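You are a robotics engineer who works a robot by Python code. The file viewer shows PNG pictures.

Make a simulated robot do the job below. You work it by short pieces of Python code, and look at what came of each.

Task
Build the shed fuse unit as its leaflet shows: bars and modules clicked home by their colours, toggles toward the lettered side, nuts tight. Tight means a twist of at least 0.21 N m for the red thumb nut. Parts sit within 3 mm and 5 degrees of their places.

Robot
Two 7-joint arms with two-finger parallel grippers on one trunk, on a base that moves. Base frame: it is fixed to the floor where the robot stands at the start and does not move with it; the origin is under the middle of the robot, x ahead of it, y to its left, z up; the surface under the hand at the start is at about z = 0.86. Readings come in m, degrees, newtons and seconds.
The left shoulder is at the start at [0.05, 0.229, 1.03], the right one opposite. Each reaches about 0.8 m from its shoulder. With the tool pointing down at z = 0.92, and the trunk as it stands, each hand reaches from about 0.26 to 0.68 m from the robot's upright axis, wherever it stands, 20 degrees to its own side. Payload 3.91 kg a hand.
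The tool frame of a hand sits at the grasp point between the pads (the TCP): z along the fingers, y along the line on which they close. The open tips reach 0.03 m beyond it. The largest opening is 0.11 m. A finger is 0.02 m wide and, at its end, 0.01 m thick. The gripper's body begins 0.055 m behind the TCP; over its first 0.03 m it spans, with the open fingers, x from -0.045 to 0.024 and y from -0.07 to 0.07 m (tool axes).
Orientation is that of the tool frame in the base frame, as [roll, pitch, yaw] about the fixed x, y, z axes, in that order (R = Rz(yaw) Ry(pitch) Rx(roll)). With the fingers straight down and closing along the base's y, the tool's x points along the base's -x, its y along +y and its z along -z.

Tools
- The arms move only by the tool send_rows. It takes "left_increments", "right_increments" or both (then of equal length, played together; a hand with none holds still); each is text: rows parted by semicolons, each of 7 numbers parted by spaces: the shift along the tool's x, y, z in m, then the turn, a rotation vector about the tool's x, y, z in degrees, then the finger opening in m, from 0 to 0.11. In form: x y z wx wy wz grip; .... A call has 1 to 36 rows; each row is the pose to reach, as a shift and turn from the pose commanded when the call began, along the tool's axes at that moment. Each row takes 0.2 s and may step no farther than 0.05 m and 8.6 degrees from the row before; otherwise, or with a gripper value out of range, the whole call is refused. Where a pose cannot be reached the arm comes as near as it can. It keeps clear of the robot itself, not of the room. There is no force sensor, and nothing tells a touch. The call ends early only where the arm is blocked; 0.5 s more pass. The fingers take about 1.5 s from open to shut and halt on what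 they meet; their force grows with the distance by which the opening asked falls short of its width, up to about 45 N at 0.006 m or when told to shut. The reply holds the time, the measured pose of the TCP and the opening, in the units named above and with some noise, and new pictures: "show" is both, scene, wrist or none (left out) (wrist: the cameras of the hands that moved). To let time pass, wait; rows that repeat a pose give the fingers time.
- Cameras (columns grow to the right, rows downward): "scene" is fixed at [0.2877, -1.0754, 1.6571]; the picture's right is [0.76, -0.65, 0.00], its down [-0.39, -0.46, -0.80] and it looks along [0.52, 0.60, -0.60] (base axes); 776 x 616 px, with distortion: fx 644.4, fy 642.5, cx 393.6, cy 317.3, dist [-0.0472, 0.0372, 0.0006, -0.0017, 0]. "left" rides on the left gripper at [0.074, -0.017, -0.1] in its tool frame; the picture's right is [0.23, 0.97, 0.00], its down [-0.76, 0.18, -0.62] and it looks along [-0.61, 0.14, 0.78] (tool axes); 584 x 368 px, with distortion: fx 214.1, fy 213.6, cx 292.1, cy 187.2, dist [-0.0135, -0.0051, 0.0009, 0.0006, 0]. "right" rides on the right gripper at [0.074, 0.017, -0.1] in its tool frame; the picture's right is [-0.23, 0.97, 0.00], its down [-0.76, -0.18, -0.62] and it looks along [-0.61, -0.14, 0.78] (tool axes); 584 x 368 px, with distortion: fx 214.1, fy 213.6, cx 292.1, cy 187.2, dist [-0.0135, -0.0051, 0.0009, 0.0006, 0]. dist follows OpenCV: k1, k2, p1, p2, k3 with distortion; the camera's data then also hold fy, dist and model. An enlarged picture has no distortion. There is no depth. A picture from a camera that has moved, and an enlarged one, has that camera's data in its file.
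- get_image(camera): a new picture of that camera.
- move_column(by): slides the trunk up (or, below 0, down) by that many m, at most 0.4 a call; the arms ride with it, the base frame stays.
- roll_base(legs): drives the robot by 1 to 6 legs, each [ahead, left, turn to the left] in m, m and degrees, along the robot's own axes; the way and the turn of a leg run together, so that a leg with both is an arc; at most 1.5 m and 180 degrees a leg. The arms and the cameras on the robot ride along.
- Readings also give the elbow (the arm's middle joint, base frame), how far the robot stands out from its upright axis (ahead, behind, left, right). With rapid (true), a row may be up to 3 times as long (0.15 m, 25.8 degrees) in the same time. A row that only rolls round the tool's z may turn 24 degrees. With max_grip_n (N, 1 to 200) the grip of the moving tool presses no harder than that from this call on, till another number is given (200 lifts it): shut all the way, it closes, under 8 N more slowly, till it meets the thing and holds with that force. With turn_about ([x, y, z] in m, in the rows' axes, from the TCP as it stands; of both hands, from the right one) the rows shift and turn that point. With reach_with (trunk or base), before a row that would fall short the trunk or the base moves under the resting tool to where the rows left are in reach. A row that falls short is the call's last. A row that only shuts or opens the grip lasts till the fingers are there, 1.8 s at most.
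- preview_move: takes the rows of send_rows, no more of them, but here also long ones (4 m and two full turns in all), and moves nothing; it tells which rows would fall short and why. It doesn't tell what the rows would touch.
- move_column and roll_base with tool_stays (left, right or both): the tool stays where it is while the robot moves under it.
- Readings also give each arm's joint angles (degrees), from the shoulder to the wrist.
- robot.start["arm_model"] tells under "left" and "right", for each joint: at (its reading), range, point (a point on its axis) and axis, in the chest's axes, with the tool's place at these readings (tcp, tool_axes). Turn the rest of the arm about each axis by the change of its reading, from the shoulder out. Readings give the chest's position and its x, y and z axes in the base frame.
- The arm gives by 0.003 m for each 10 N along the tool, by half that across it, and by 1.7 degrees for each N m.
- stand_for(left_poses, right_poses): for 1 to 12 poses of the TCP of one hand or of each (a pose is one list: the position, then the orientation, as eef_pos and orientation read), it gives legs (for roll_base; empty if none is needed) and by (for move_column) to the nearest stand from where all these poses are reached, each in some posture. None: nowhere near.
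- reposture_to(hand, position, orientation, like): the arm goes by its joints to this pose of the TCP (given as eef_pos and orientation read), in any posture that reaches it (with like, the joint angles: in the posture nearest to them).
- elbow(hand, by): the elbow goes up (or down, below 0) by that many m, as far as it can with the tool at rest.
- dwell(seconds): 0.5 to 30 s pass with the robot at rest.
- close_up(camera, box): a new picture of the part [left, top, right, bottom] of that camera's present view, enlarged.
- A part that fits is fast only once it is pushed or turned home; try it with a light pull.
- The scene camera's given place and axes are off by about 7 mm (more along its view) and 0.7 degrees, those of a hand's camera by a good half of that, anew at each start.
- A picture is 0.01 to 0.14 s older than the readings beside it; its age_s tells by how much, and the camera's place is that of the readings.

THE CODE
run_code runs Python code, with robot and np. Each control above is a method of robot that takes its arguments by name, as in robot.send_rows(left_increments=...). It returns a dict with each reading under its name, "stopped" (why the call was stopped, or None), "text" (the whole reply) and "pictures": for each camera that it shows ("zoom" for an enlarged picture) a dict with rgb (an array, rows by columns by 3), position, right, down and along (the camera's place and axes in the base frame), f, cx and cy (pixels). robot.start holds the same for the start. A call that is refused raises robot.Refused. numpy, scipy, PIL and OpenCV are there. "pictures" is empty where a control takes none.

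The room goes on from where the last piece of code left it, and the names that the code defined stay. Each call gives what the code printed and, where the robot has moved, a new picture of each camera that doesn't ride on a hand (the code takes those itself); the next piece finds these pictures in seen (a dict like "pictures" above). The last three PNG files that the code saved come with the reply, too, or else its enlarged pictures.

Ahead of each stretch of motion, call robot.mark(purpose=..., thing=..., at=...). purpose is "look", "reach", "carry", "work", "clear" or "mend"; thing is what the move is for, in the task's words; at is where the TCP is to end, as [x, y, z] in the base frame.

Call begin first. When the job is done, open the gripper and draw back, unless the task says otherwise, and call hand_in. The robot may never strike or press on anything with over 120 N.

Request:
begin()

```text
The code runs in /workdir/runs/start0.
time: 0.0
left_eef_pos: [0.4444, 0.0411, 1.186]
left_orientation: [-180.0, 0.1, -179.9]
left_width: 0.11
left_joint angles: [132.4, 7.7, -92.4, 55.7, 125.0, -115.2, 55.2]
left_elbow: [0.2765, 0.2501, 1.238]
right_eef_pos: [0.4136, -0.2869, 1.1825]
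right_orientation: [179.9, 0.0, -180.0]
right_width: 0.11
right_joint angles: [-19.3, 145.6, 41.5, 76.8, -40.1, 106.3, -155.1]
right_elbow: [0.1514, -0.3913, 1.2716]
trunk travel left (down, up): [-0.25, 0.253]
robot x, y, heading: [0.0004, -0.0011, 0.0]
stands out: [0.492, 0.295, 0.315, 0.466]
chest position: [0.0001, 0.0001, 1.0306]
chest axes: [[1.0, 0.0, 0.0], [0.0, 1.0, 0.0], [0.0, 0.0, 1.0]]
at 0 s; pictures: scene
```

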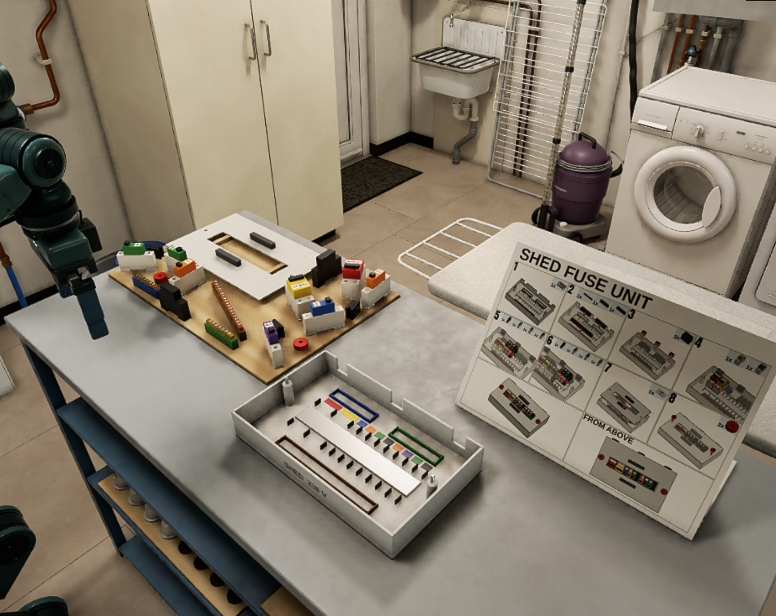

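```python
import os
from PIL import Image
print(robot.start.keys())
def save(p,name):
    Image.fromarray(p['rgb']).save(name)
r=robot.close_up(camera='scene',box=[450,230,776,550])
print(r['text']); print(r['pictures']['zoom']['rgb'].shape)
save(r['pictures']['zoom'],'a.png')
r=robot.close_up(camera='scene',box=[100,200,410,400])
save(r['pictures']['zoom'],'b.png')
r=robot.close_up(camera='scene',box=[220,340,500,570])
save(r['pictures']['zoom'],'c.png')
```

```text
dict_keys(['stopped', 'text', 'time', 'left_eef_pos', 'left_orientation', 'left_width', 'left_joint angles', 'left_elbow', 'right_eef_pos', 'right_orientation', 'right_width', 'right_joint angles', 'right_elbow', 'trunk travel left (down, up)', 'robot x, y, heading', 'stands out', 'chest position', 'chest axes', 'pictures', 'arm_model'])
1.89 times; it has an f, cx and cy of its own
(616, 776, 3)
at 0 s; pictures: a.png, b.png, c.png
```

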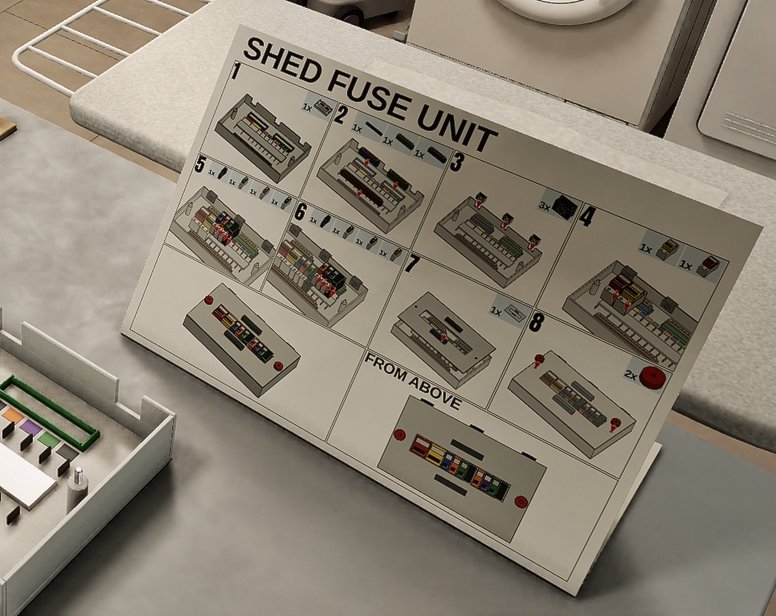

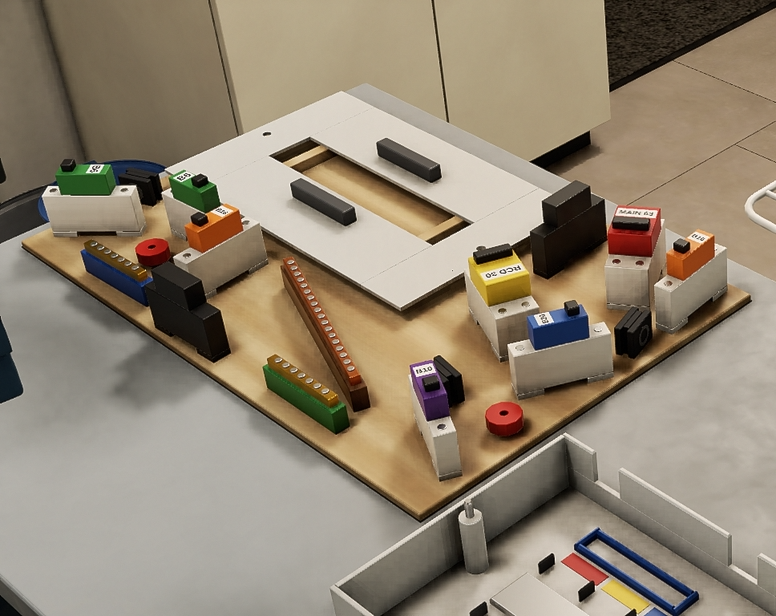

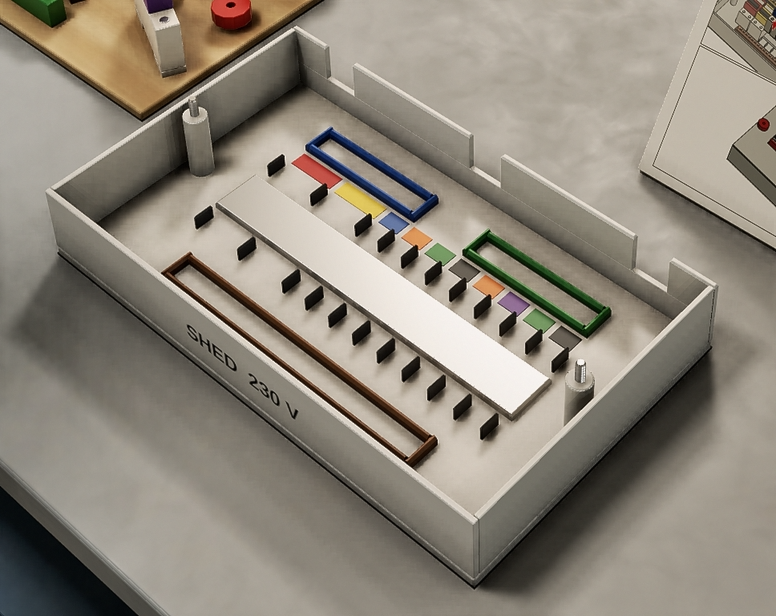

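```python
def zoom(box,name=None,cam='scene'):
    r=robot.close_up(camera=cam,box=[int(b) for b in box])
    p=r['pictures']['zoom']
    if name: save(p,name)
    return p
zoom([495,255,575,325],'a.png')
zoom([550,275,640,355],'b.png')
zoom([610,300,700,385],'c.png')
```

```text
at 0 s; pictures: a.png, b.png, c.png
```

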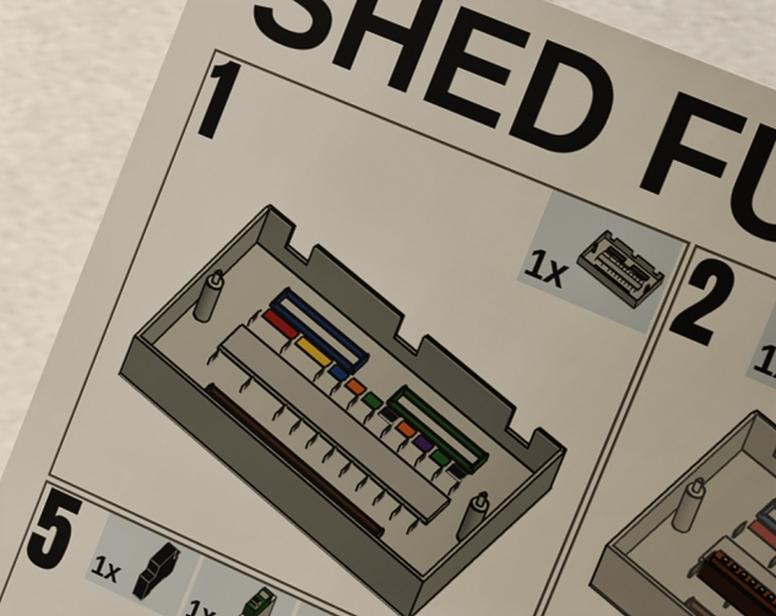

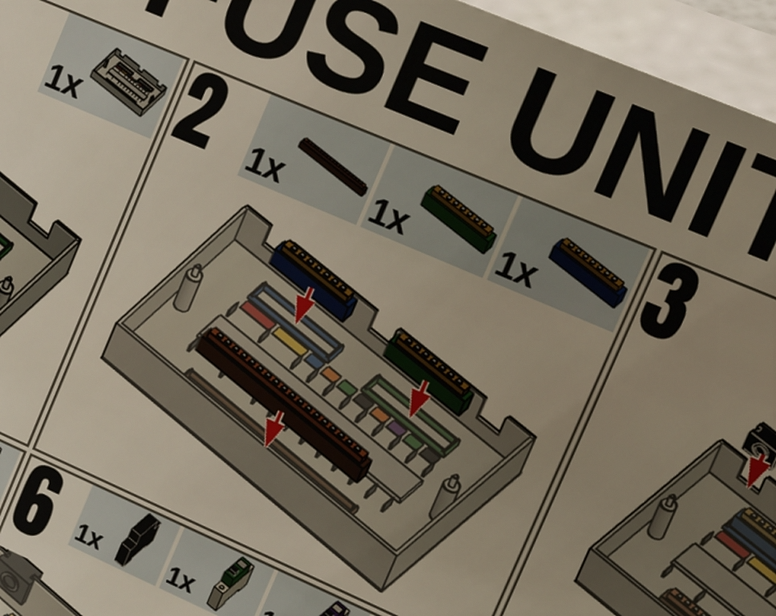

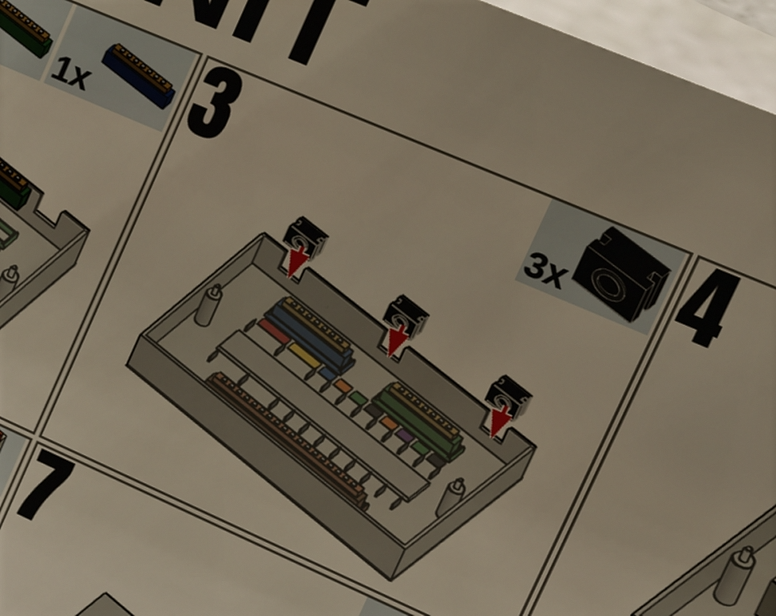

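```python
zoom([675,330,776,420],'a.png')
zoom([475,305,555,380],'b.png')
zoom([520,325,605,405],'c.png')
```

```text
at 0 s; pictures: a.png, b.png, c.png
```

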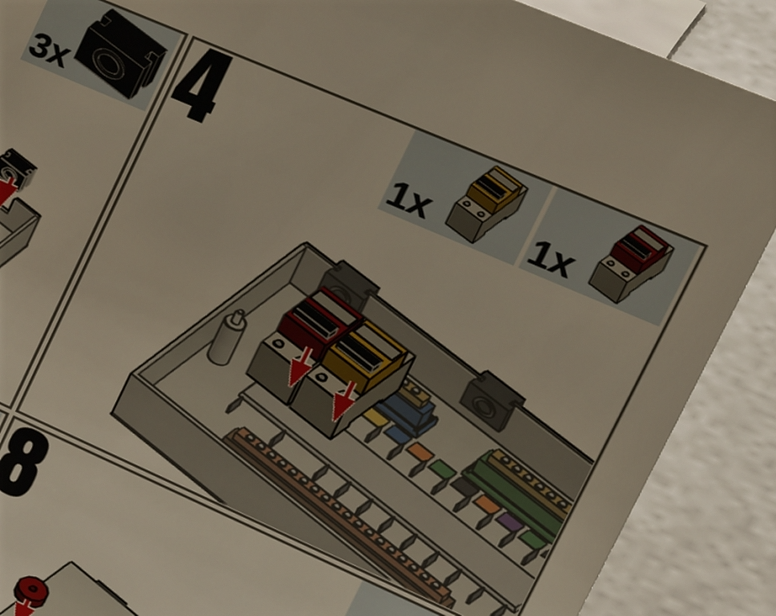

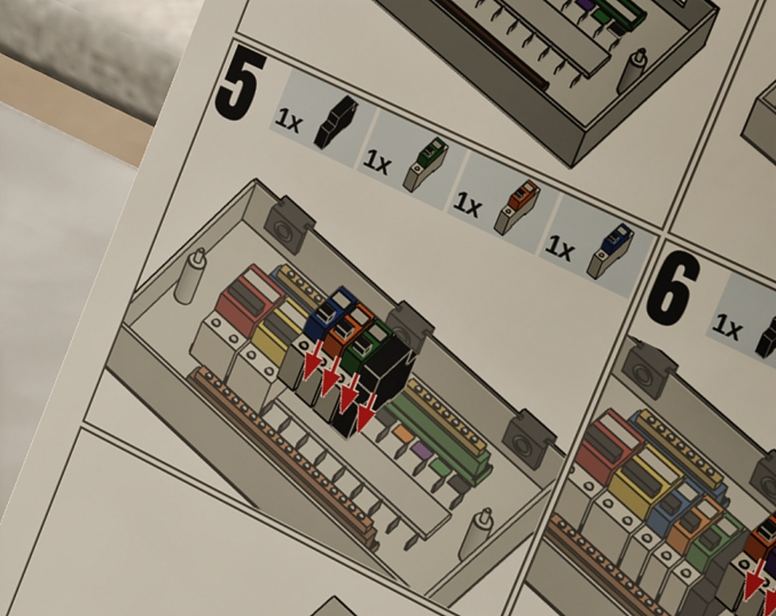

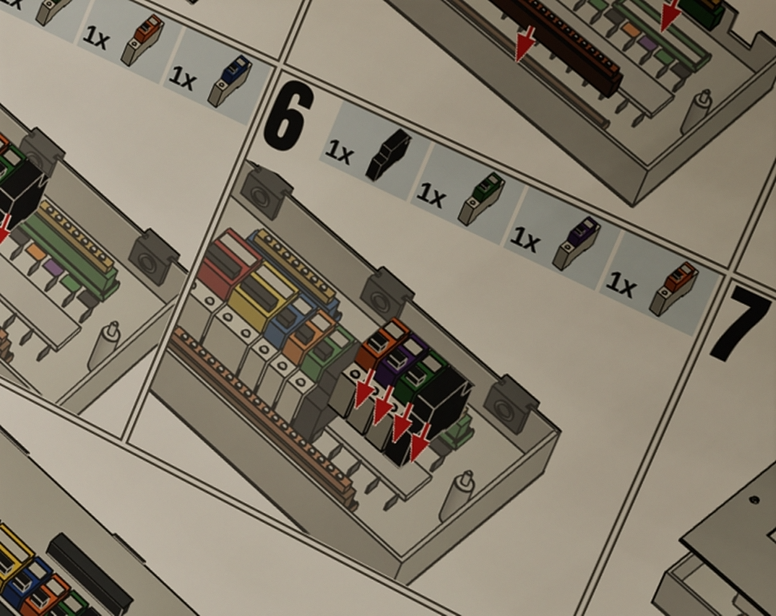

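```python
zoom([585,360,680,440],'a.png')
zoom([650,390,750,480],'b.png')
zoom([580,420,690,525],'c.png')
```

```text
at 0 s; pictures: a.png, b.png, c.png
```

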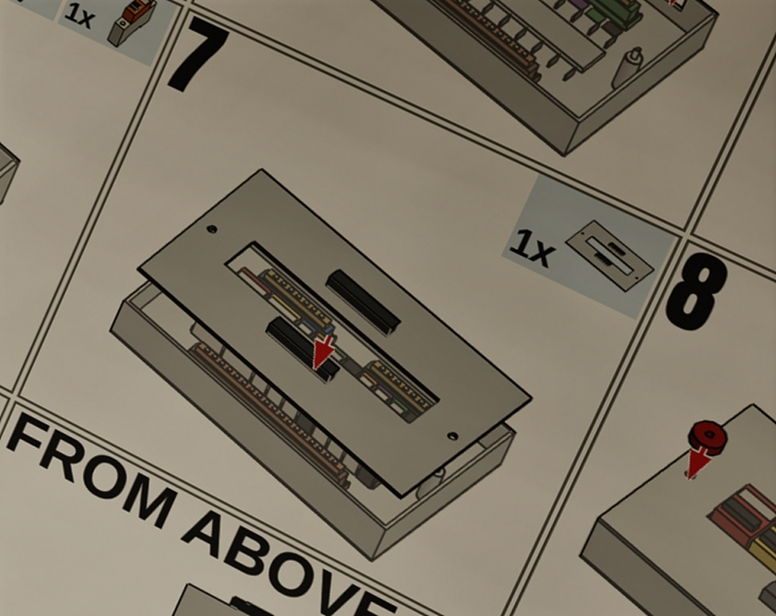

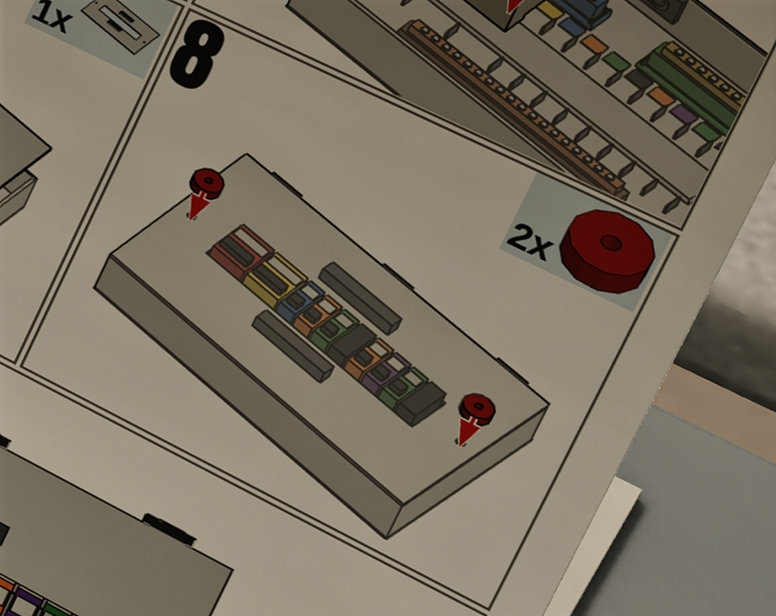

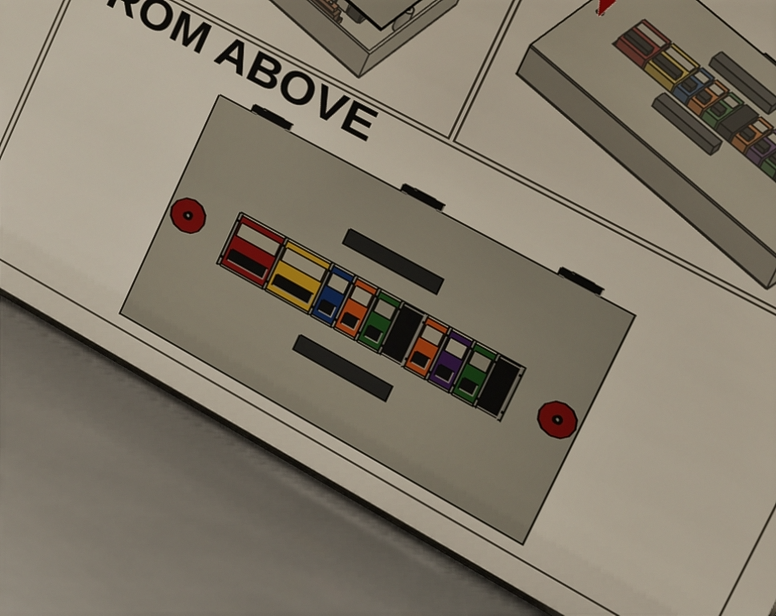

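```python
L=robot.get_image(camera='left'); R=robot.get_image(camera='right')
for k,v in L['pictures']['left'].items():
    if k!='rgb': print(k,v)
for k,v in robot.start['pictures']['scene'].items():
    if k!='rgb': print(k,v)
Image.fromarray(L['pictures']['left']['rgb']).resize((1168,736),Image.LANCZOS).save('a.png')
Image.fromarray(R['pictures']['right']['rgb']).resize((1168,736),Image.LANCZOS).save('b.png')
zoom([475,370,570,450],'c.png')
print(robot.start['arm_model'])
```

```text
position [0.3711 0.0243 1.2863]
right [-0.2287  0.9735  0.0012]
down [0.7616 0.1781 0.6231]
along [ 0.6063  0.1434 -0.7822]
f 214.1
cx 292.1
cy 187.2
fy 213.6
dist [-0.0135 -0.0051  0.0009  0.0006  0.    ]
model radial
age_s 0.044
position [ 0.2877 -1.0754  1.6571]
right [ 0.7572 -0.6532  0.    ]
down [-0.3938 -0.4566 -0.7978]
along [ 0.5211  0.6041 -0.603 ]
f 644.4
cx 393.6
cy 317.3
fy 642.5
dist [-0.0472  0.0372  0.0006 -0.0017  0.    ]
model radial
age_s 0.095
{'left': {'at': [132.39, 7.69, -92.37, 55.74, 124.98, -115.17, 55.25], 'range': [[-66.0, 170.0], [-23.0, 147.0], [-147.0, 147.0], [2.0, 144.0], [-164.0, 164.0], [-115.0, 115.0], [-172.0, 172.0]], 'point': [[0.05, 0.1646, 0.0], [0.05, 0.229, 0.0], [0.1181, 0.2415, 0.0621], [0.2794, 0.2507, 0.2083], [0.3397, 0.1927, 0.2595], [0.4451, 0.0412, 0.3463], [0.4451, 0.0411, 0.2913]], 'axis': [[0.0, -1.0, 0.0], [-0.6742, 0.0, 0.7385], [-0.7319, -0.1339, -0.6681], [0.6696, 0.0409, -0.7416], [-0.5167, 0.743, -0.4254], [-0.8211, -0.5708, 0.0003], [0.0001, 0.0003, 1.0]], 'slides': [False, False, False, False, False, False, False], 'tcp': [0.4451, 0.0411, 0.1563], 'tool_axes': [[-1.0, -0.0009, 0.0001], [-0.0009, 1.0, -0.0003], [-0.0001, -0.0003, -1.0]]}, 'right': {'at': [-19.28, 145.59, 41.48, 76.81, -40.06, 106.29, -155.15], 'range': [[-66.0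, 170.0], [-23.0, 147.0], [-147.0, 147.0], [2.0, 144.0], [-164.0, 164.0], [-115.0, 115.0], [-172.0, 172.0]], 'point': [[0.05, -0.1646, 0.0], [0.05, -0.229, 0.0], [0.0753, -0.2816, 0.0724], [0.1511, -0.3933, 0.2435], [0.2362, -0.3681, 0.2852], [0.4139, -0.2859, 0.3424], [0.4139, -0.2858, 0.2874]], 'axis': [[0.0, -1.0, 0.0], [-0.9439, 0.0, 0.3302], [0.2724, -0.5652, 0.7787], [-0.4853, 0.6181, 0.6184], [0.871, 0.403, 0.2808], [-0.4202, 0.9074, 0.001], [-0.0001, 0.001, -1.0]], 'slides': [False, False, False, False, False, False, False], 'tcp': [0.4139, -0.2857, 0.1524], 'tool_axes': [[-1.0, 0.0001, 0.0001], [0.0001, 1.0, 0.001], [-0.0001, 0.001, -1.0]]}}
at 0 s; pictures: a.png, b.png, c.png
```

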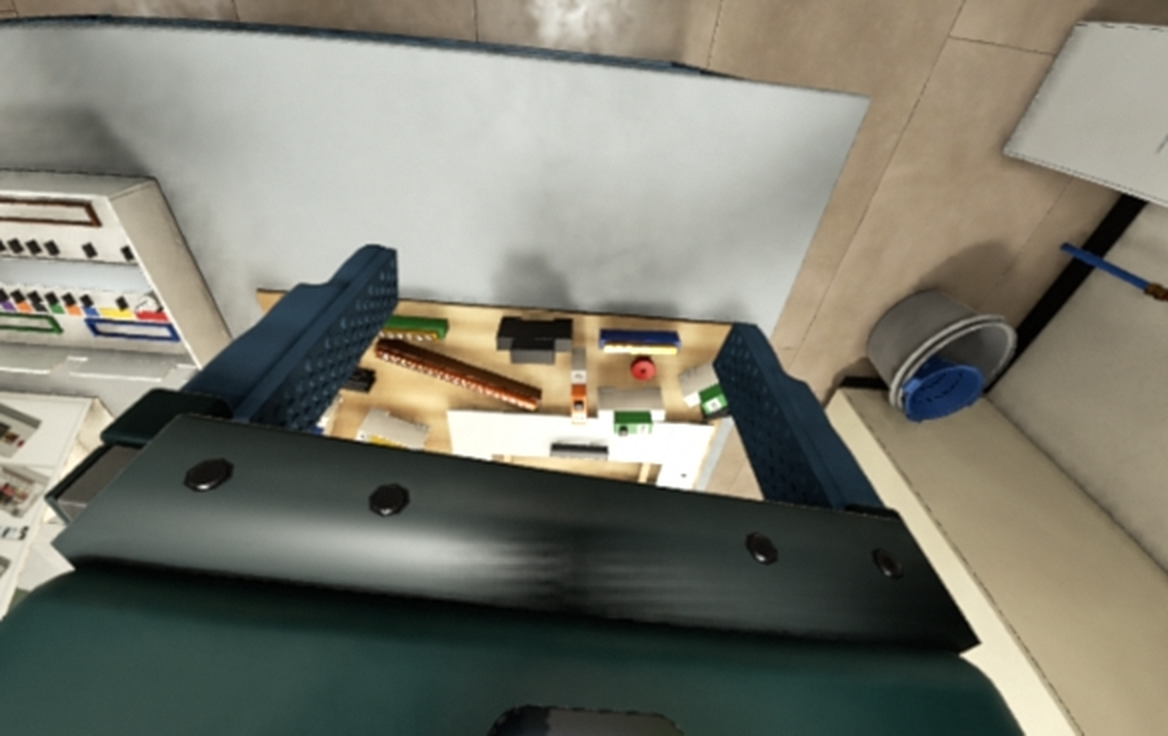

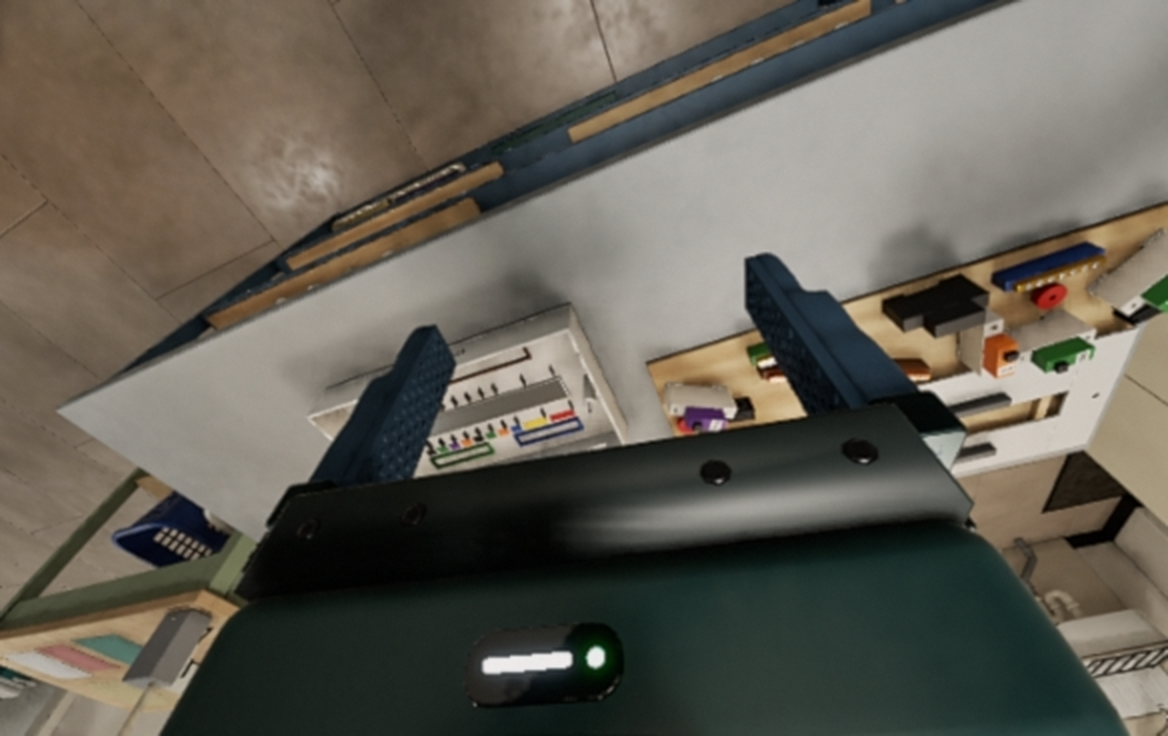

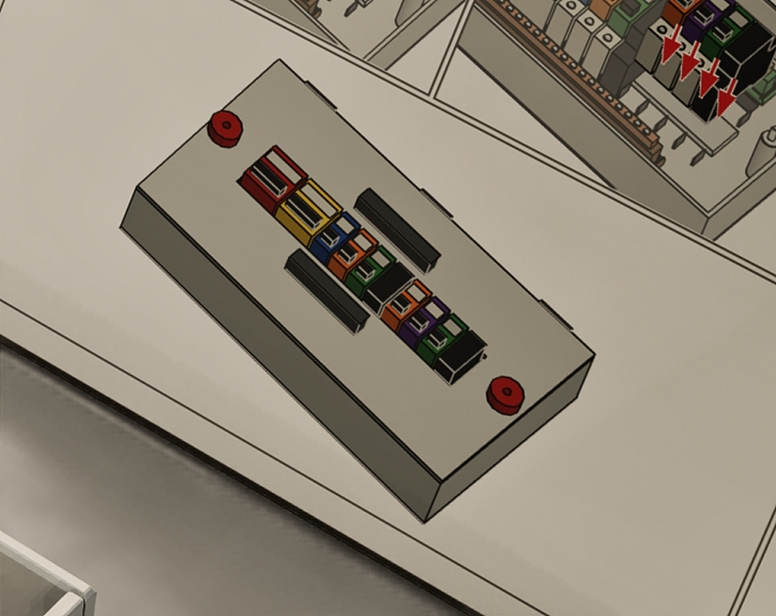

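```python
import cv2, pickle
from scipy.spatial.transform import Rotation as Rot
from scipy.optimize import least_squares
from PIL import ImageDraw
np.set_printoptions(precision=4,suppress=True,linewidth=160)
def axes(p):
    M=np.array([p['right'],p['down'],p['along']],float)
    u,s,vt=np.linalg.svd(M); return u@vt
def KK(p):
    return np.array([[p['f'],0,p['cx']],[0,p.get('fy',p['f']),p['cy']],[0,0,1.]]), np.array(p.get('dist',np.zeros(5)),float)
def ray(p,uv):
    K,d=KK(p)
    n=cv2.undistortPoints(np.array(uv,float).reshape(1,1,2),K,d).ravel()
    v=axes(p).T@np.array([n[0],n[1],1]); return np.array(p['position'],float), v/np.linalg.norm(v)
def onz(p,uv,z):
    o,v=ray(p,uv); return o+v*(z-o[2])/v[2]
def proj(p,X):
    X=np.atleast_2d(np.array(X,float)); K,d=KK(p)
    c=(X-np.array(p['position']))@axes(p).T
    uv,_=cv2.projectPoints(c,np.zeros(3),np.zeros(3),K,d); return uv.reshape(-1,2)
def tri(obs):
    A=np.zeros((3,3));b=np.zeros(3)
    for p,uv in obs:
        o,v=ray(p,uv); M=np.eye(3)-np.outer(v,v); A+=M;b+=M@o
    X=np.linalg.solve(A,b)
    res=[np.linalg.norm(np.cross(X-ray(p,uv)[0],ray(p,uv)[1])) for p,uv in obs]
    return X,np.array(res)
S0=robot.start['pictures']['scene']
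Z={}
Z['tl']=zoom([105,225,225,320],'a.png')
Z['tm']=zoom([190,270,320,373],'b.png')
Z['tr']=zoom([275,240,400,340],'c.png')
for k,v in Z['tl'].items():
    if k!='rgb': print(k,v)
```

```text
position [ 0.2877 -1.0754  1.6571]
right [ 0.7572 -0.6532  0.    ]
down [-0.3938 -0.4566 -0.7978]
along [ 0.5211  0.6041 -0.603 ]
f 4112.2
cx 1853.5
cy 596.9
age_s 0.095
at 0 s; pictures: a.png, b.png, c.png
```

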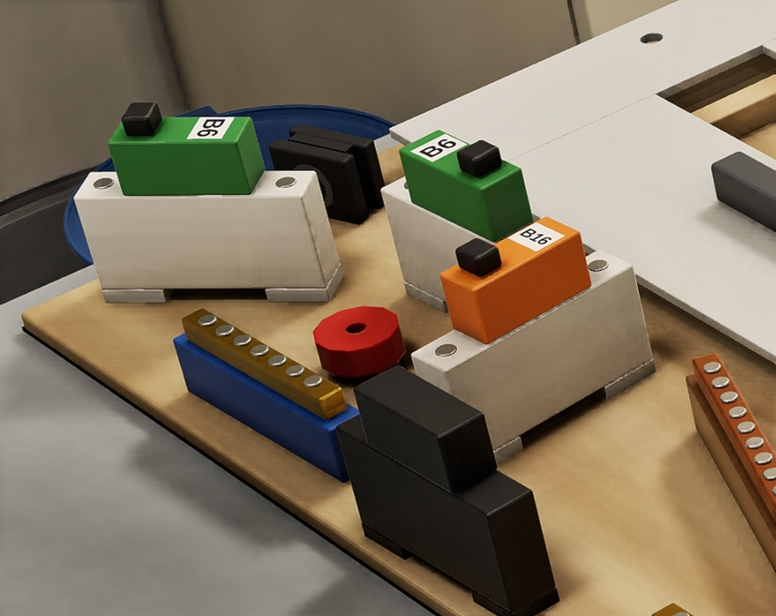

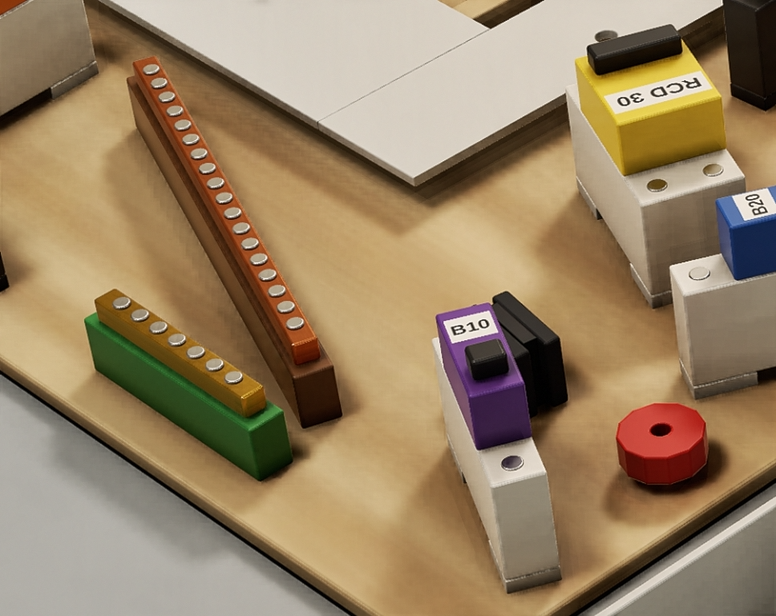

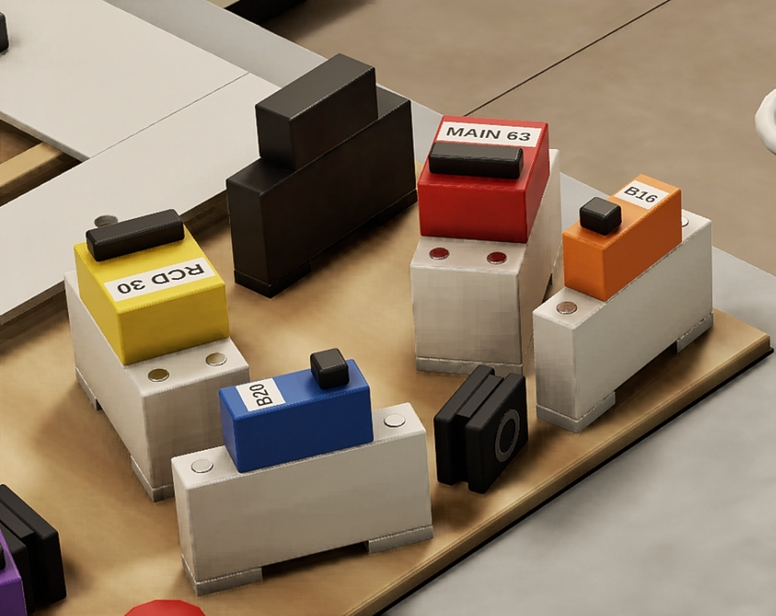

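```python
Z['b1']=zoom([225,345,365,456],'a.png')
Z['b2']=zoom([355,390,495,501],'b.png')
Z['b3']=zoom([320,450,460,561],'c.png')
```

```text
at 0 s; pictures: a.png, b.png, c.png
```

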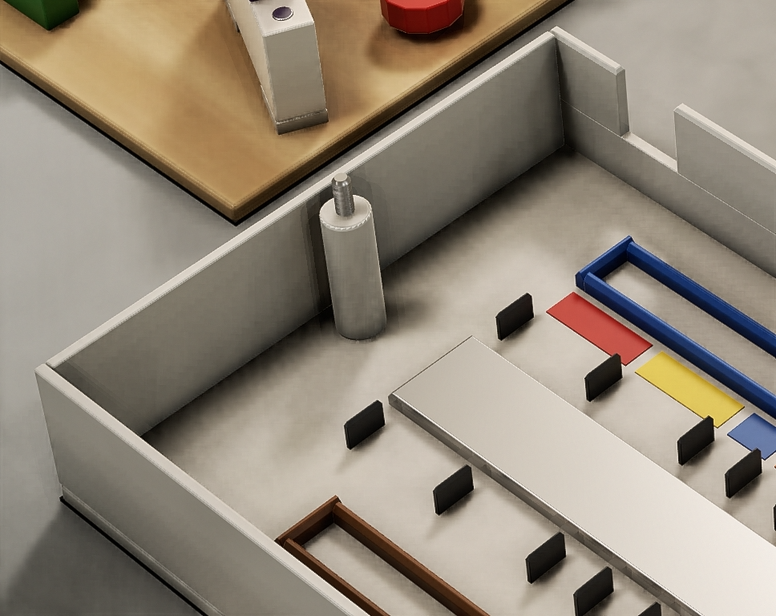

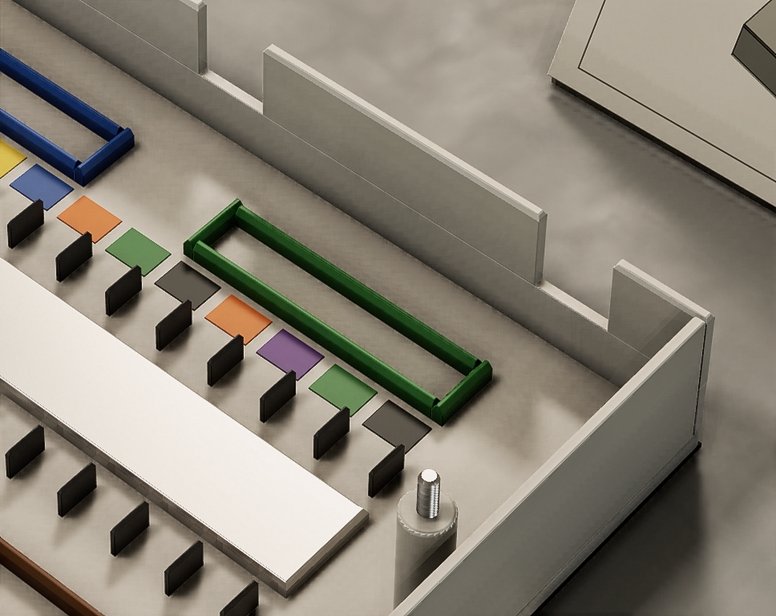

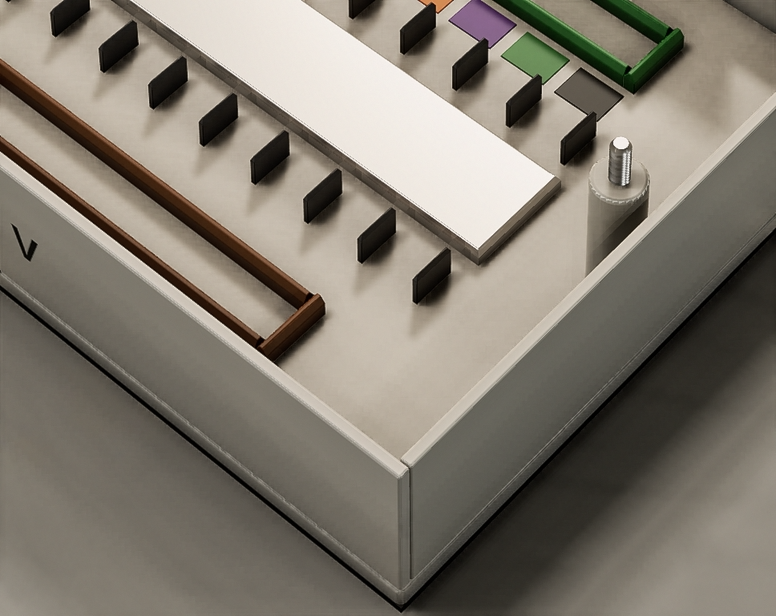

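```python
Z['cv']=zoom([160,200,340,320],'a.png')
Z['L1']=zoom([180,130,380,260],'b.png','left')
Z['R1']=zoom([145,140,325,250],'c.png','right')
```

```text
at 0 s; pictures: a.png, b.png, c.png
```

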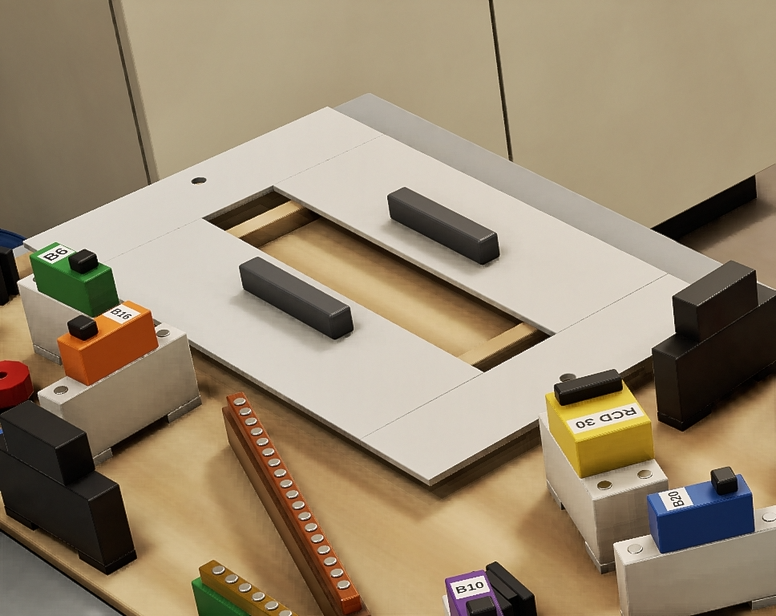

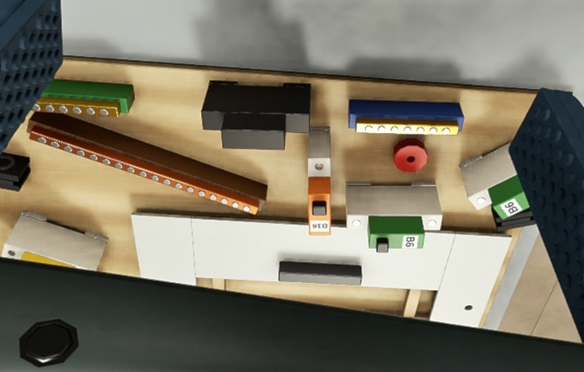

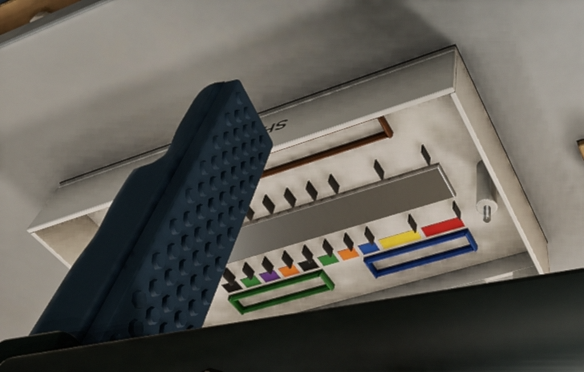

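```python
print('box bottom', onz(Z['b1'],(62,499),0.86), onz(Z['b3'],(401,609),0.86), onz(Z['b2'],(700,446),0.86))
print('board', onz(Z['b1'],(235,225),0.86), onz(Z['tl'],(23,331),0.86), onz(Z['tr'],(773,350),0.86))
print('corner top nl', tri([(Z['b1'],(37,368)),(Z['R1'],(455,89))]))
print('corner bot nl', tri([(Z['b1'],(62,497)),(Z['R1'],(456,45))]))
print('corner top nr', tri([(Z['b3'],(402,470)),(Z['R1'],(28,230))]))
print('stud l', tri([(Z['b1'],(341,177)),(Z['R1'],(487,219))]))
print('nut1', tri([(Z['tl'],(356,328)),(Z['L1'],(411,158))]))
print('cover corner', tri([(Z['cv'],(429,480)),(Z['L1'],(133,214))]))
print('cover hole', tri([(Z['cv'],(198,180)),(Z['L1'],(468,308))]))
print('B16 screw', tri([(Z['tl'],(446,350)),(Z['L1'],(319,166))]))
print('blue bar screws', tri([(Z['tl'],(207,320)),(Z['L1'],(448,130))]),tri([(Z['tl'],(313,381)),(Z['L1'],(369,128))]))
```

```text
box bottom [ 0.5674 -0.3519  0.86  ] [ 0.6136 -0.6955  0.86  ] [ 0.8208 -0.6687  0.86  ]
board [ 0.6705 -0.2831  0.86  ] [0.5905 0.2609 0.86  ] [ 1.0352 -0.2309  0.86  ]
corner top nl (array([ 0.5734, -0.3393,  0.902 ]), array([0.0003, 0.0003]))
corner bot nl (array([ 0.5721, -0.3394,  0.8469]), array([0.0003, 0.0003]))
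corner top nr (array([ 0.6208, -0.688 ,  0.904 ]), array([0.0005, 0.0005]))
stud l (array([ 0.6797, -0.3417,  0.9158]), array([0.0003, 0.0003]))
nut1 (array([0.6742, 0.1715, 0.8681]), array([0.0017, 0.0017]))
cover corner (array([ 0.7903, -0.0618,  0.8742]), array([0.0007, 0.0007]))
cover hole (array([0.8527, 0.2945, 0.8683]), array([0.0014, 0.0014]))
B16 screw (array([0.6758, 0.0896, 0.8999]), array([0.0013, 0.0013]))
blue bar screws (array([0.6302, 0.1871, 0.882 ]), array([0.0023, 0.0023])) (array([0.6405, 0.1228, 0.8854]), array([0.002, 0.002]))
at 0 s; pictures: none, as the robot has not moved
```

```python
zt=0.848
for uv in [(5,318),(326,615),(246,209),(500,352)]:
    print(uv,onz(S0,uv,zt))
pl=L['pictures']['left']; pr=R['pictures']['right']
print('table corner',tri([(S0,(5,318)),(pl,(434,48.5))]))
print('edge L', onz(pl,(434,48.5),zt),onz(pl,(100,12),zt), 'edge R',onz(pr,(29,205),zt),onz(pr,(510,0),zt))
# top-down orthophoto from the scene picture
def ortho(p,z,x0,x1,y0,y1,res=0.001):
    xs=np.arange(x1,x0,-res); ys=np.arange(y1,y0,-res)
    X,Y=np.meshgrid(xs,ys,indexing='ij')
    uv=proj(p,np.c_[X.ravel(),Y.ravel(),np.full(X.size,z)]).reshape(X.shape+(2,)).astype(np.float32)
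    return cv2.remap(p['rgb'],uv[...,0],uv[...,1],cv2.INTER_CUBIC)
im=ortho(S0,zt,0.3,1.2,-1.2,0.5,0.0014)
im=Image.fromarray(im); d=ImageDraw.Draw(im)
for x in np.arange(0.3,1.21,0.1):
    d.line([(0,(1.2-x)/.0014),(im.size[0],(1.2-x)/.0014)],fill=(0,255,255)); d.text((2,(1.2-x)/.0014),'%.1f'%x,fill=(255,255,0))
for y in np.arange(-1.2,0.51,0.1):
    d.line([((0.5-y)/.0014,0),((0.5-y)/.0014,im.size[1])],fill=(0,255,255)); d.text(((0.5-y)/.0014+2,12),'%.1f'%y,fill=(255,255,0))
im.save('a.png')
import inspect
print([m for m in dir(robot) if not m.startswith('_')])
```

```text
(5, 318) [0.3679 0.2666 0.848 ]
(326, 615) [ 0.5012 -0.6941  0.848 ]
(246, 209) [1.0031 0.3616 0.848 ]
(500, 352) [ 1.0705 -0.4852  0.848 ]
table corner (array([0.3603, 0.2749, 0.8446]), array([0.0082, 0.0082]))
edge L [0.3523 0.2745 0.848 ] [ 0.4276 -0.2813  0.848 ] edge R [ 0.5672 -1.1037  0.848 ] [0.3872 0.0716 0.848 ]
['Refused', 'start']
at 0 s; pictures: a.png
```

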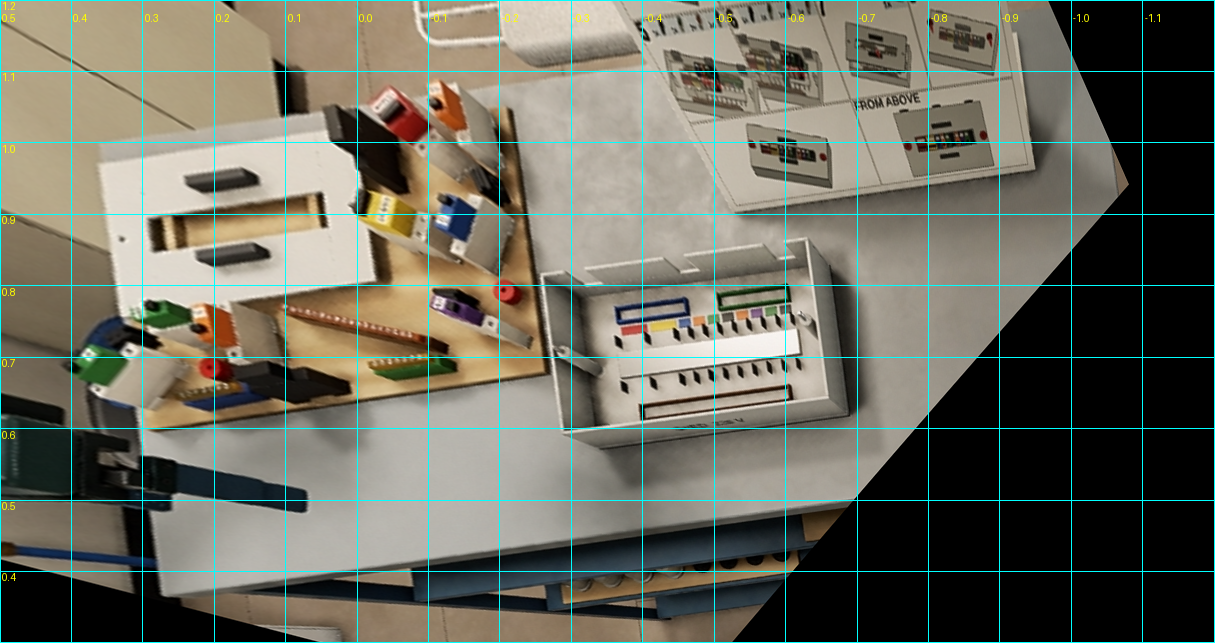

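```python
TH=np.radians(7.9)
RT=Rot.from_euler('z',TH).as_matrix()
def T(X): return np.array(X)@RT   # base -> table frame
def B(U): return np.array(U)@RT.T
def height(p,uvb,uvt,zb):
    X=onz(p,uvb,zb); o,v=ray(p,uvt)
    t=((X-o)[:2]@v[:2])/(v[:2]@v[:2]); return (o+t*v)[2]-zb
zb=0.854
print('module body h',height(Z['tr'],(196,595),(185,486),zb), height(Z['tr'],(433,539),(425,432),zb))
print('top block h',height(Z['tr'],(238,473),(233,418),zb+0.048))
print('bar h',height(Z['tm'],(261,480),(250,432),zb), height(Z['tm'],(305,426),(297,379),zb))
def rect(p,pts,z,name):
    P=np.array([T(onz(p,uv,z)) for uv in pts]); 
    print(name,'c',P.mean(0),'sides',[round(np.linalg.norm(P[i]-P[(i+1)%4])*1000,1) for i in range(4)],'ang',[round(np.degrees(np.arctan2(*(P[(i+1)%4]-P[i])[1::-1])),1) for i in range(4)])
zt_=zb+0.068
rect(Z['tr'],[(219,389),(356,358),(370,386),(233,418)],zt_,'blue')
rect(Z['tr'],[(562,232),(642,174),(681,189),(602,250)],zt_,'orange2')
rect(Z['tr'],[(442,116),(549,122),(526,190),(418,183)],zt_,'red')
rect(Z['tr'],[(73,246),(179,222),(225,283),(117,313)],zt_,'yellow')
rect(Z['tr'],[(255,104),(338,53),(375,68),(291,121)],zt_,'black2')
rect(Z['tm'],[(436,315),(489,303),(525,383),(469,396)],zt_,'purple')
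rect(Z['tl'],[(108,141),(122,117),(251,117),(238,143)],zt_,'green1')
rect(Z['tl'],[(399,148),(439,130),(522,167),(482,187)],zt_,'green2')
rect(Z['tl'],[(441,272),(545,217),(582,234),(477,291)],zt_,'orange1')
rect(Z['tl'],[(355,386),(398,364),(485,414),(442,438)],zt_,'black1')
for n,p,uv,z in [('brown a',Z['tm'],(151,69),.877),('brown b',Z['tm'],(295,323),.877),('green a',Z['tm'],(122,302),.877),('green b',Z['tm'],(233,377),.877),('blue a',Z['tl'],(207,320),.877),('blue b',Z['tl'],(313,381),.877),
  ('nut1',Z['tl'],(356,328),.865),('nut2',Z['tm'],(661,429),.865),('grom1',Z['tl'],(325,140),.88),('grom2',Z['tm'],(515,320),.88),('grom3',Z['tr'],(482,395),.88),('cover h1',Z['cv'],(198,180),.872),('cover h2',Z['cv'],(568,377),.872),
  ('stud l',Z['b1'],(341,177),.916),('stud r',Z['b2'],(429,477),.916),('box nl',Z['b1'],(37,368),.903),('box fl',Z['b1'],(557,27),.903),('box fr',Z['b2'],(713,318),.903),('box nr',Z['b3'],(402,472),.903)]:
    print(n,T(onz(p,uv,z)))
```

```text
module body h 0.044401414800507855 0.04399202990366935
top block h 0.021647097562515705
bar h 0.02033329340640455 0.01987517785886339
blue c [ 0.8108 -0.3273  0.922 ] sides [np.float64(45.6), np.float64(16.4), np.float64(45.3), np.float64(16.7)] ang [np.float64(-26.7), np.float64(-118.6), np.float64(153.7), np.float64(62.4)]
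orange2 c [ 0.955  -0.3362  0.922 ] sides [np.float64(44.6), np.float64(16.5), np.float64(45.6), np.float64(17.5)] ang [np.float64(5.2), np.float64(-83.7), np.float64(-173.5), np.float64(93.0)]
red c [ 0.9506 -0.2752  0.922 ] sides [np.float64(37.9), np.float64(44.2), np.float64(37.4), np.float64(43.7)] ang [np.float64(-54.7), np.float64(-146.8), np.float64(124.6), np.float64(33.8)]
yellow c [ 0.8267 -0.2404  0.922 ] sides [np.float64(36.8), np.float64(41.3), np.float64(37.7), np.float64(44.0)] ang [np.float64(-25.4), np.float64(-110.9), np.float64(158.7), np.float64(67.8)]
black2 c [ 0.9424 -0.1997  0.922 ] sides [np.float64(43.7), np.float64(17.5), np.float64(44.7), np.float64(17.8)] ang [np.float64(4.0), np.float64(-85.1), np.float64(-175.7), np.float64(91.8)]
purple c [ 0.6913 -0.3135  0.922 ] sides [np.float64(17.0), np.float64(44.1), np.float64(17.5), np.float64(44.0)] ang [np.float64(-27.1), np.float64(-115.7), np.float64(152.8), np.float64(63.6)]
green1 c [0.6852 0.1547 0.922 ] sides [np.float64(16.4), np.float64(45.2), np.float64(17.7), np.float64(45.6)] ang [np.float64(43.5), np.float64(-48.7), np.float64(-135.5), np.float64(129.6)]
green2 c [0.7389 0.0646 0.922 ] sides [np.float64(16.1), np.float64(43.2), np.float64(16.7), np.float64(44.0)] ang [np.float64(0.5), np.float64(-83.8), np.float64(-176.7), np.float64(95.4)]
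orange1 c [ 0.715  -0.0012  0.922 ] sides [np.float64(42.9), np.float64(18.6), np.float64(43.7), np.float64(19.0)] ang [np.float64(4.6), np.float64(-84.1), np.float64(-175.0), np.float64(93.7)]
black1 c [ 0.6456 -0.0536  0.922 ] sides [np.float64(16.1), np.float64(45.3), np.float64(16.5), np.float64(45.8)] ang [np.float64(2.4), np.float64(-87.3), np.float64(-175.6), np.float64(92.2)]
brown a [ 0.7537 -0.0465  0.877 ]
brown b [ 0.6936 -0.208   0.877 ]
green a [ 0.6625 -0.1551  0.877 ]
green b [ 0.6622 -0.216   0.877 ]
blue a [0.656  0.1085 0.877 ]
blue b [0.6594 0.0478 0.877 ]
nut1 [0.6956 0.0835 0.865 ]
nut2 [ 0.7458 -0.3297  0.865 ]
grom1 [0.7477 0.1797 0.88  ]
grom2 [ 0.7408 -0.2651  0.88  ]
grom3 [ 0.8879 -0.3331  0.88  ]
cover h1 [0.8797 0.1665 0.872 ]
cover h2 [ 0.883  -0.1486  0.872 ]
stud l [ 0.6264 -0.4319  0.916 ]
stud r [ 0.6249 -0.7509  0.916 ]
box nl [ 0.5205 -0.4159  0.903 ]
box fl [ 0.7306 -0.418   0.903 ]
box fr [ 0.729  -0.7697  0.903 ]
box nr [ 0.5198 -0.7669  0.903 ]
at 0 s; pictures: none, as the robot has not moved
```

```python
def Rtool(yaw_t,tilt=0,side=0):
    # yaw_t: direction of tool x in table frame (deg); tilt about tool y; side about tool x
    return RT@Rot.from_euler('xyz',[180,0,yaw_t],degrees=True).as_matrix()@Rot.from_euler('y',tilt,degrees=True).as_matrix()@Rot.from_euler('x',side,degrees=True).as_matrix()
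def pose(U,Rm): return [float(x) for x in B(U)]+[float(x) for x in Rot.from_matrix(Rm).as_euler('xyz',degrees=True)]
for name,U,yaw,tilt in [('orange2 end',(0.955,-0.336,0.935),95,0),('orange2 end',(0.955,-0.336,0.935),-85,0),('orange2 side',(0.955,-0.336,0.935),185,0),('orange2 side tilt',(0.94,-0.336,0.935),185,-30),('blue',(0.811,-0.327,0.935),64,0),('cover',(0.88,0.01,0.9),90,0),('box',(0.625,-0.59,0.9),90,0)]:
    for h in ['left','right']:
        try:
            r=robot.stand_for(**{h+'_poses':[pose(U,Rtool(yaw,tilt))]})
            print(name,yaw,h,r['text'])
        except Exception as e: print(name,h,e)
print(Rtool(185,-30)[:,2])
```

```text
orange2 end 95 left legs: None
by: None
orange2 end 95 right legs: None
by: None
orange2 end -85 left legs: None
by: None
orange2 end -85 right legs: None
by: None
orange2 side 185 left legs: None
by: None
orange2 side 185 right legs: None
by: None
orange2 side tilt 185 left legs: [[0.15, -0.45, 0.0], [0.0, 0.0, -60.0]]
by: 0.0
orange2 side tilt 185 right legs: [[0.15, -0.45, 0.0], [0.0, 0.0, 90.0]]
by: 0.0
blue 64 left legs: [[0.15, -0.45, 0.0], [0.0, 0.0, -60.0]]
by: 0.1
blue 64 right legs: [[0.075, -0.075, 0.0], [0.0, 0.0, 60.0]]
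by: 0.1
cover 90 left legs: [[0.075, 0.0, 0.0], [0.0, 0.0, -60.0]]
by: 0.0
cover 90 right legs: [[0.45, 0.6, 0.0]]
by: 0.0
box 90 left legs: [[0.15, -0.525, 0.0], [0.0, 0.0, -15.0]]
by: 0.0
box 90 right legs: [[0.075, -0.225, 0.0], [0.0, 0.0, 30.0]]
by: 0.0
[ 0.4874  0.1116 -0.866 ]
at 0 s; pictures: scene
```

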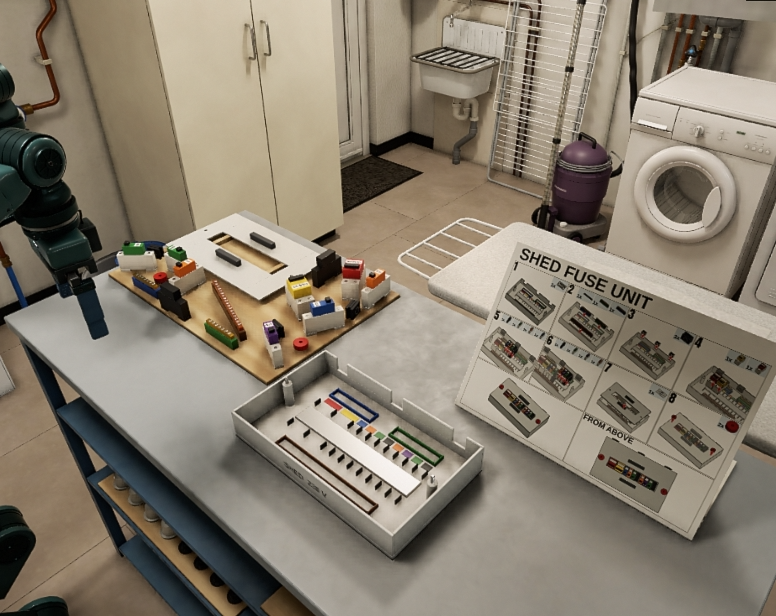

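```python
p=zoom([0,440,220,616],'a.png')
AM=robot.start['arm_model']
def fk(h,q,full=False):
    m=AM[h]; Rm=np.eye(3); t=np.zeros(3); pts=[];axs=[]
    for i in range(7):
        a=np.array(m['axis'][i]); a=a/np.linalg.norm(a); c=np.array(m['point'][i])
        pts.append(Rm@c+t); axs.append(Rm@a)
        Ri=Rot.from_rotvec(a*np.radians(q[i]-m['at'][i])).as_matrix()
        t=Rm@(c-Ri@c)+t; Rm=Rm@Ri
    P=Rm@np.array(m['tcp'])+t; Rt=Rm@np.array(m['tool_axes']).T
    return (P,Rt,np.array(pts),np.array(axs)) if full else (P,Rt)
for h in ['left','right']:
    P,Rt,pts,axs=fk(h,np.zeros(7),True); print(h,P,'\n',Rt,'\n',pts,'\n',axs)
for uv in [(35,540),(20,508),(10,600)]:
    print([onz(S0,uv,z) for z in (0.1,0.3,0.5)])
```

```text
left [ 0.0502  0.2292 -0.8   ] 
 [[-1.     -0.0001  0.0001]
 [-0.0001  1.      0.0001]
 [-0.0001  0.0001 -1.    ]] 
 [[ 0.05    0.1646  0.    ]
 [ 0.05    0.229   0.    ]
 [ 0.05    0.2291 -0.093 ]
 [ 0.07    0.2291 -0.31  ]
 [ 0.05    0.2291 -0.406 ]
 [ 0.0501  0.2292 -0.61  ]
 [ 0.0502  0.2291 -0.665 ]] 
 [[ 0.     -1.      0.    ]
 [ 1.      0.      0.0001]
 [-0.     -0.0001  1.    ]
 [ 0.0001 -1.     -0.0002]
 [-0.0001 -0.0001  1.    ]
 [ 0.0002 -1.     -0.    ]
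 [-0.0001 -0.0001  1.    ]]
right [ 0.0501 -0.229  -0.8   ] 
 [[-1.      0.0001  0.    ]
 [ 0.0001  1.      0.0001]
 [-0.      0.0001 -1.    ]] 
 [[ 0.05   -0.1646  0.    ]
 [ 0.05   -0.229   0.    ]
 [ 0.05   -0.2289 -0.093 ]
 [ 0.07   -0.2289 -0.31  ]
 [ 0.05   -0.229  -0.406 ]
 [ 0.0501 -0.2289 -0.61  ]
 [ 0.0501 -0.229  -0.665 ]] 
 [[ 0.     -1.      0.    ]
 [-1.      0.      0.    ]
 [-0.      0.0001 -1.    ]
 [ 0.0001 -1.     -0.0001]
 [ 0.      0.0001 -1.    ]
 [ 0.     -1.     -0.    ]
 [ 0.      0.0001 -1.    ]]
[array([0.2128, 0.3561, 0.1   ]), array([0.2224, 0.1723, 0.3   ]), array([ 0.232 , -0.0116,  0.5   ])]
[array([0.213 , 0.4954, 0.1   ]), array([0.2226, 0.2936, 0.3   ]), array([0.2322, 0.0919, 0.5   ])]
[array([0.1093, 0.2148, 0.1   ]), array([0.1322, 0.0491, 0.3   ]), array([ 0.1551, -0.1166,  0.5   ])]
at 0 s; pictures: a.png
```

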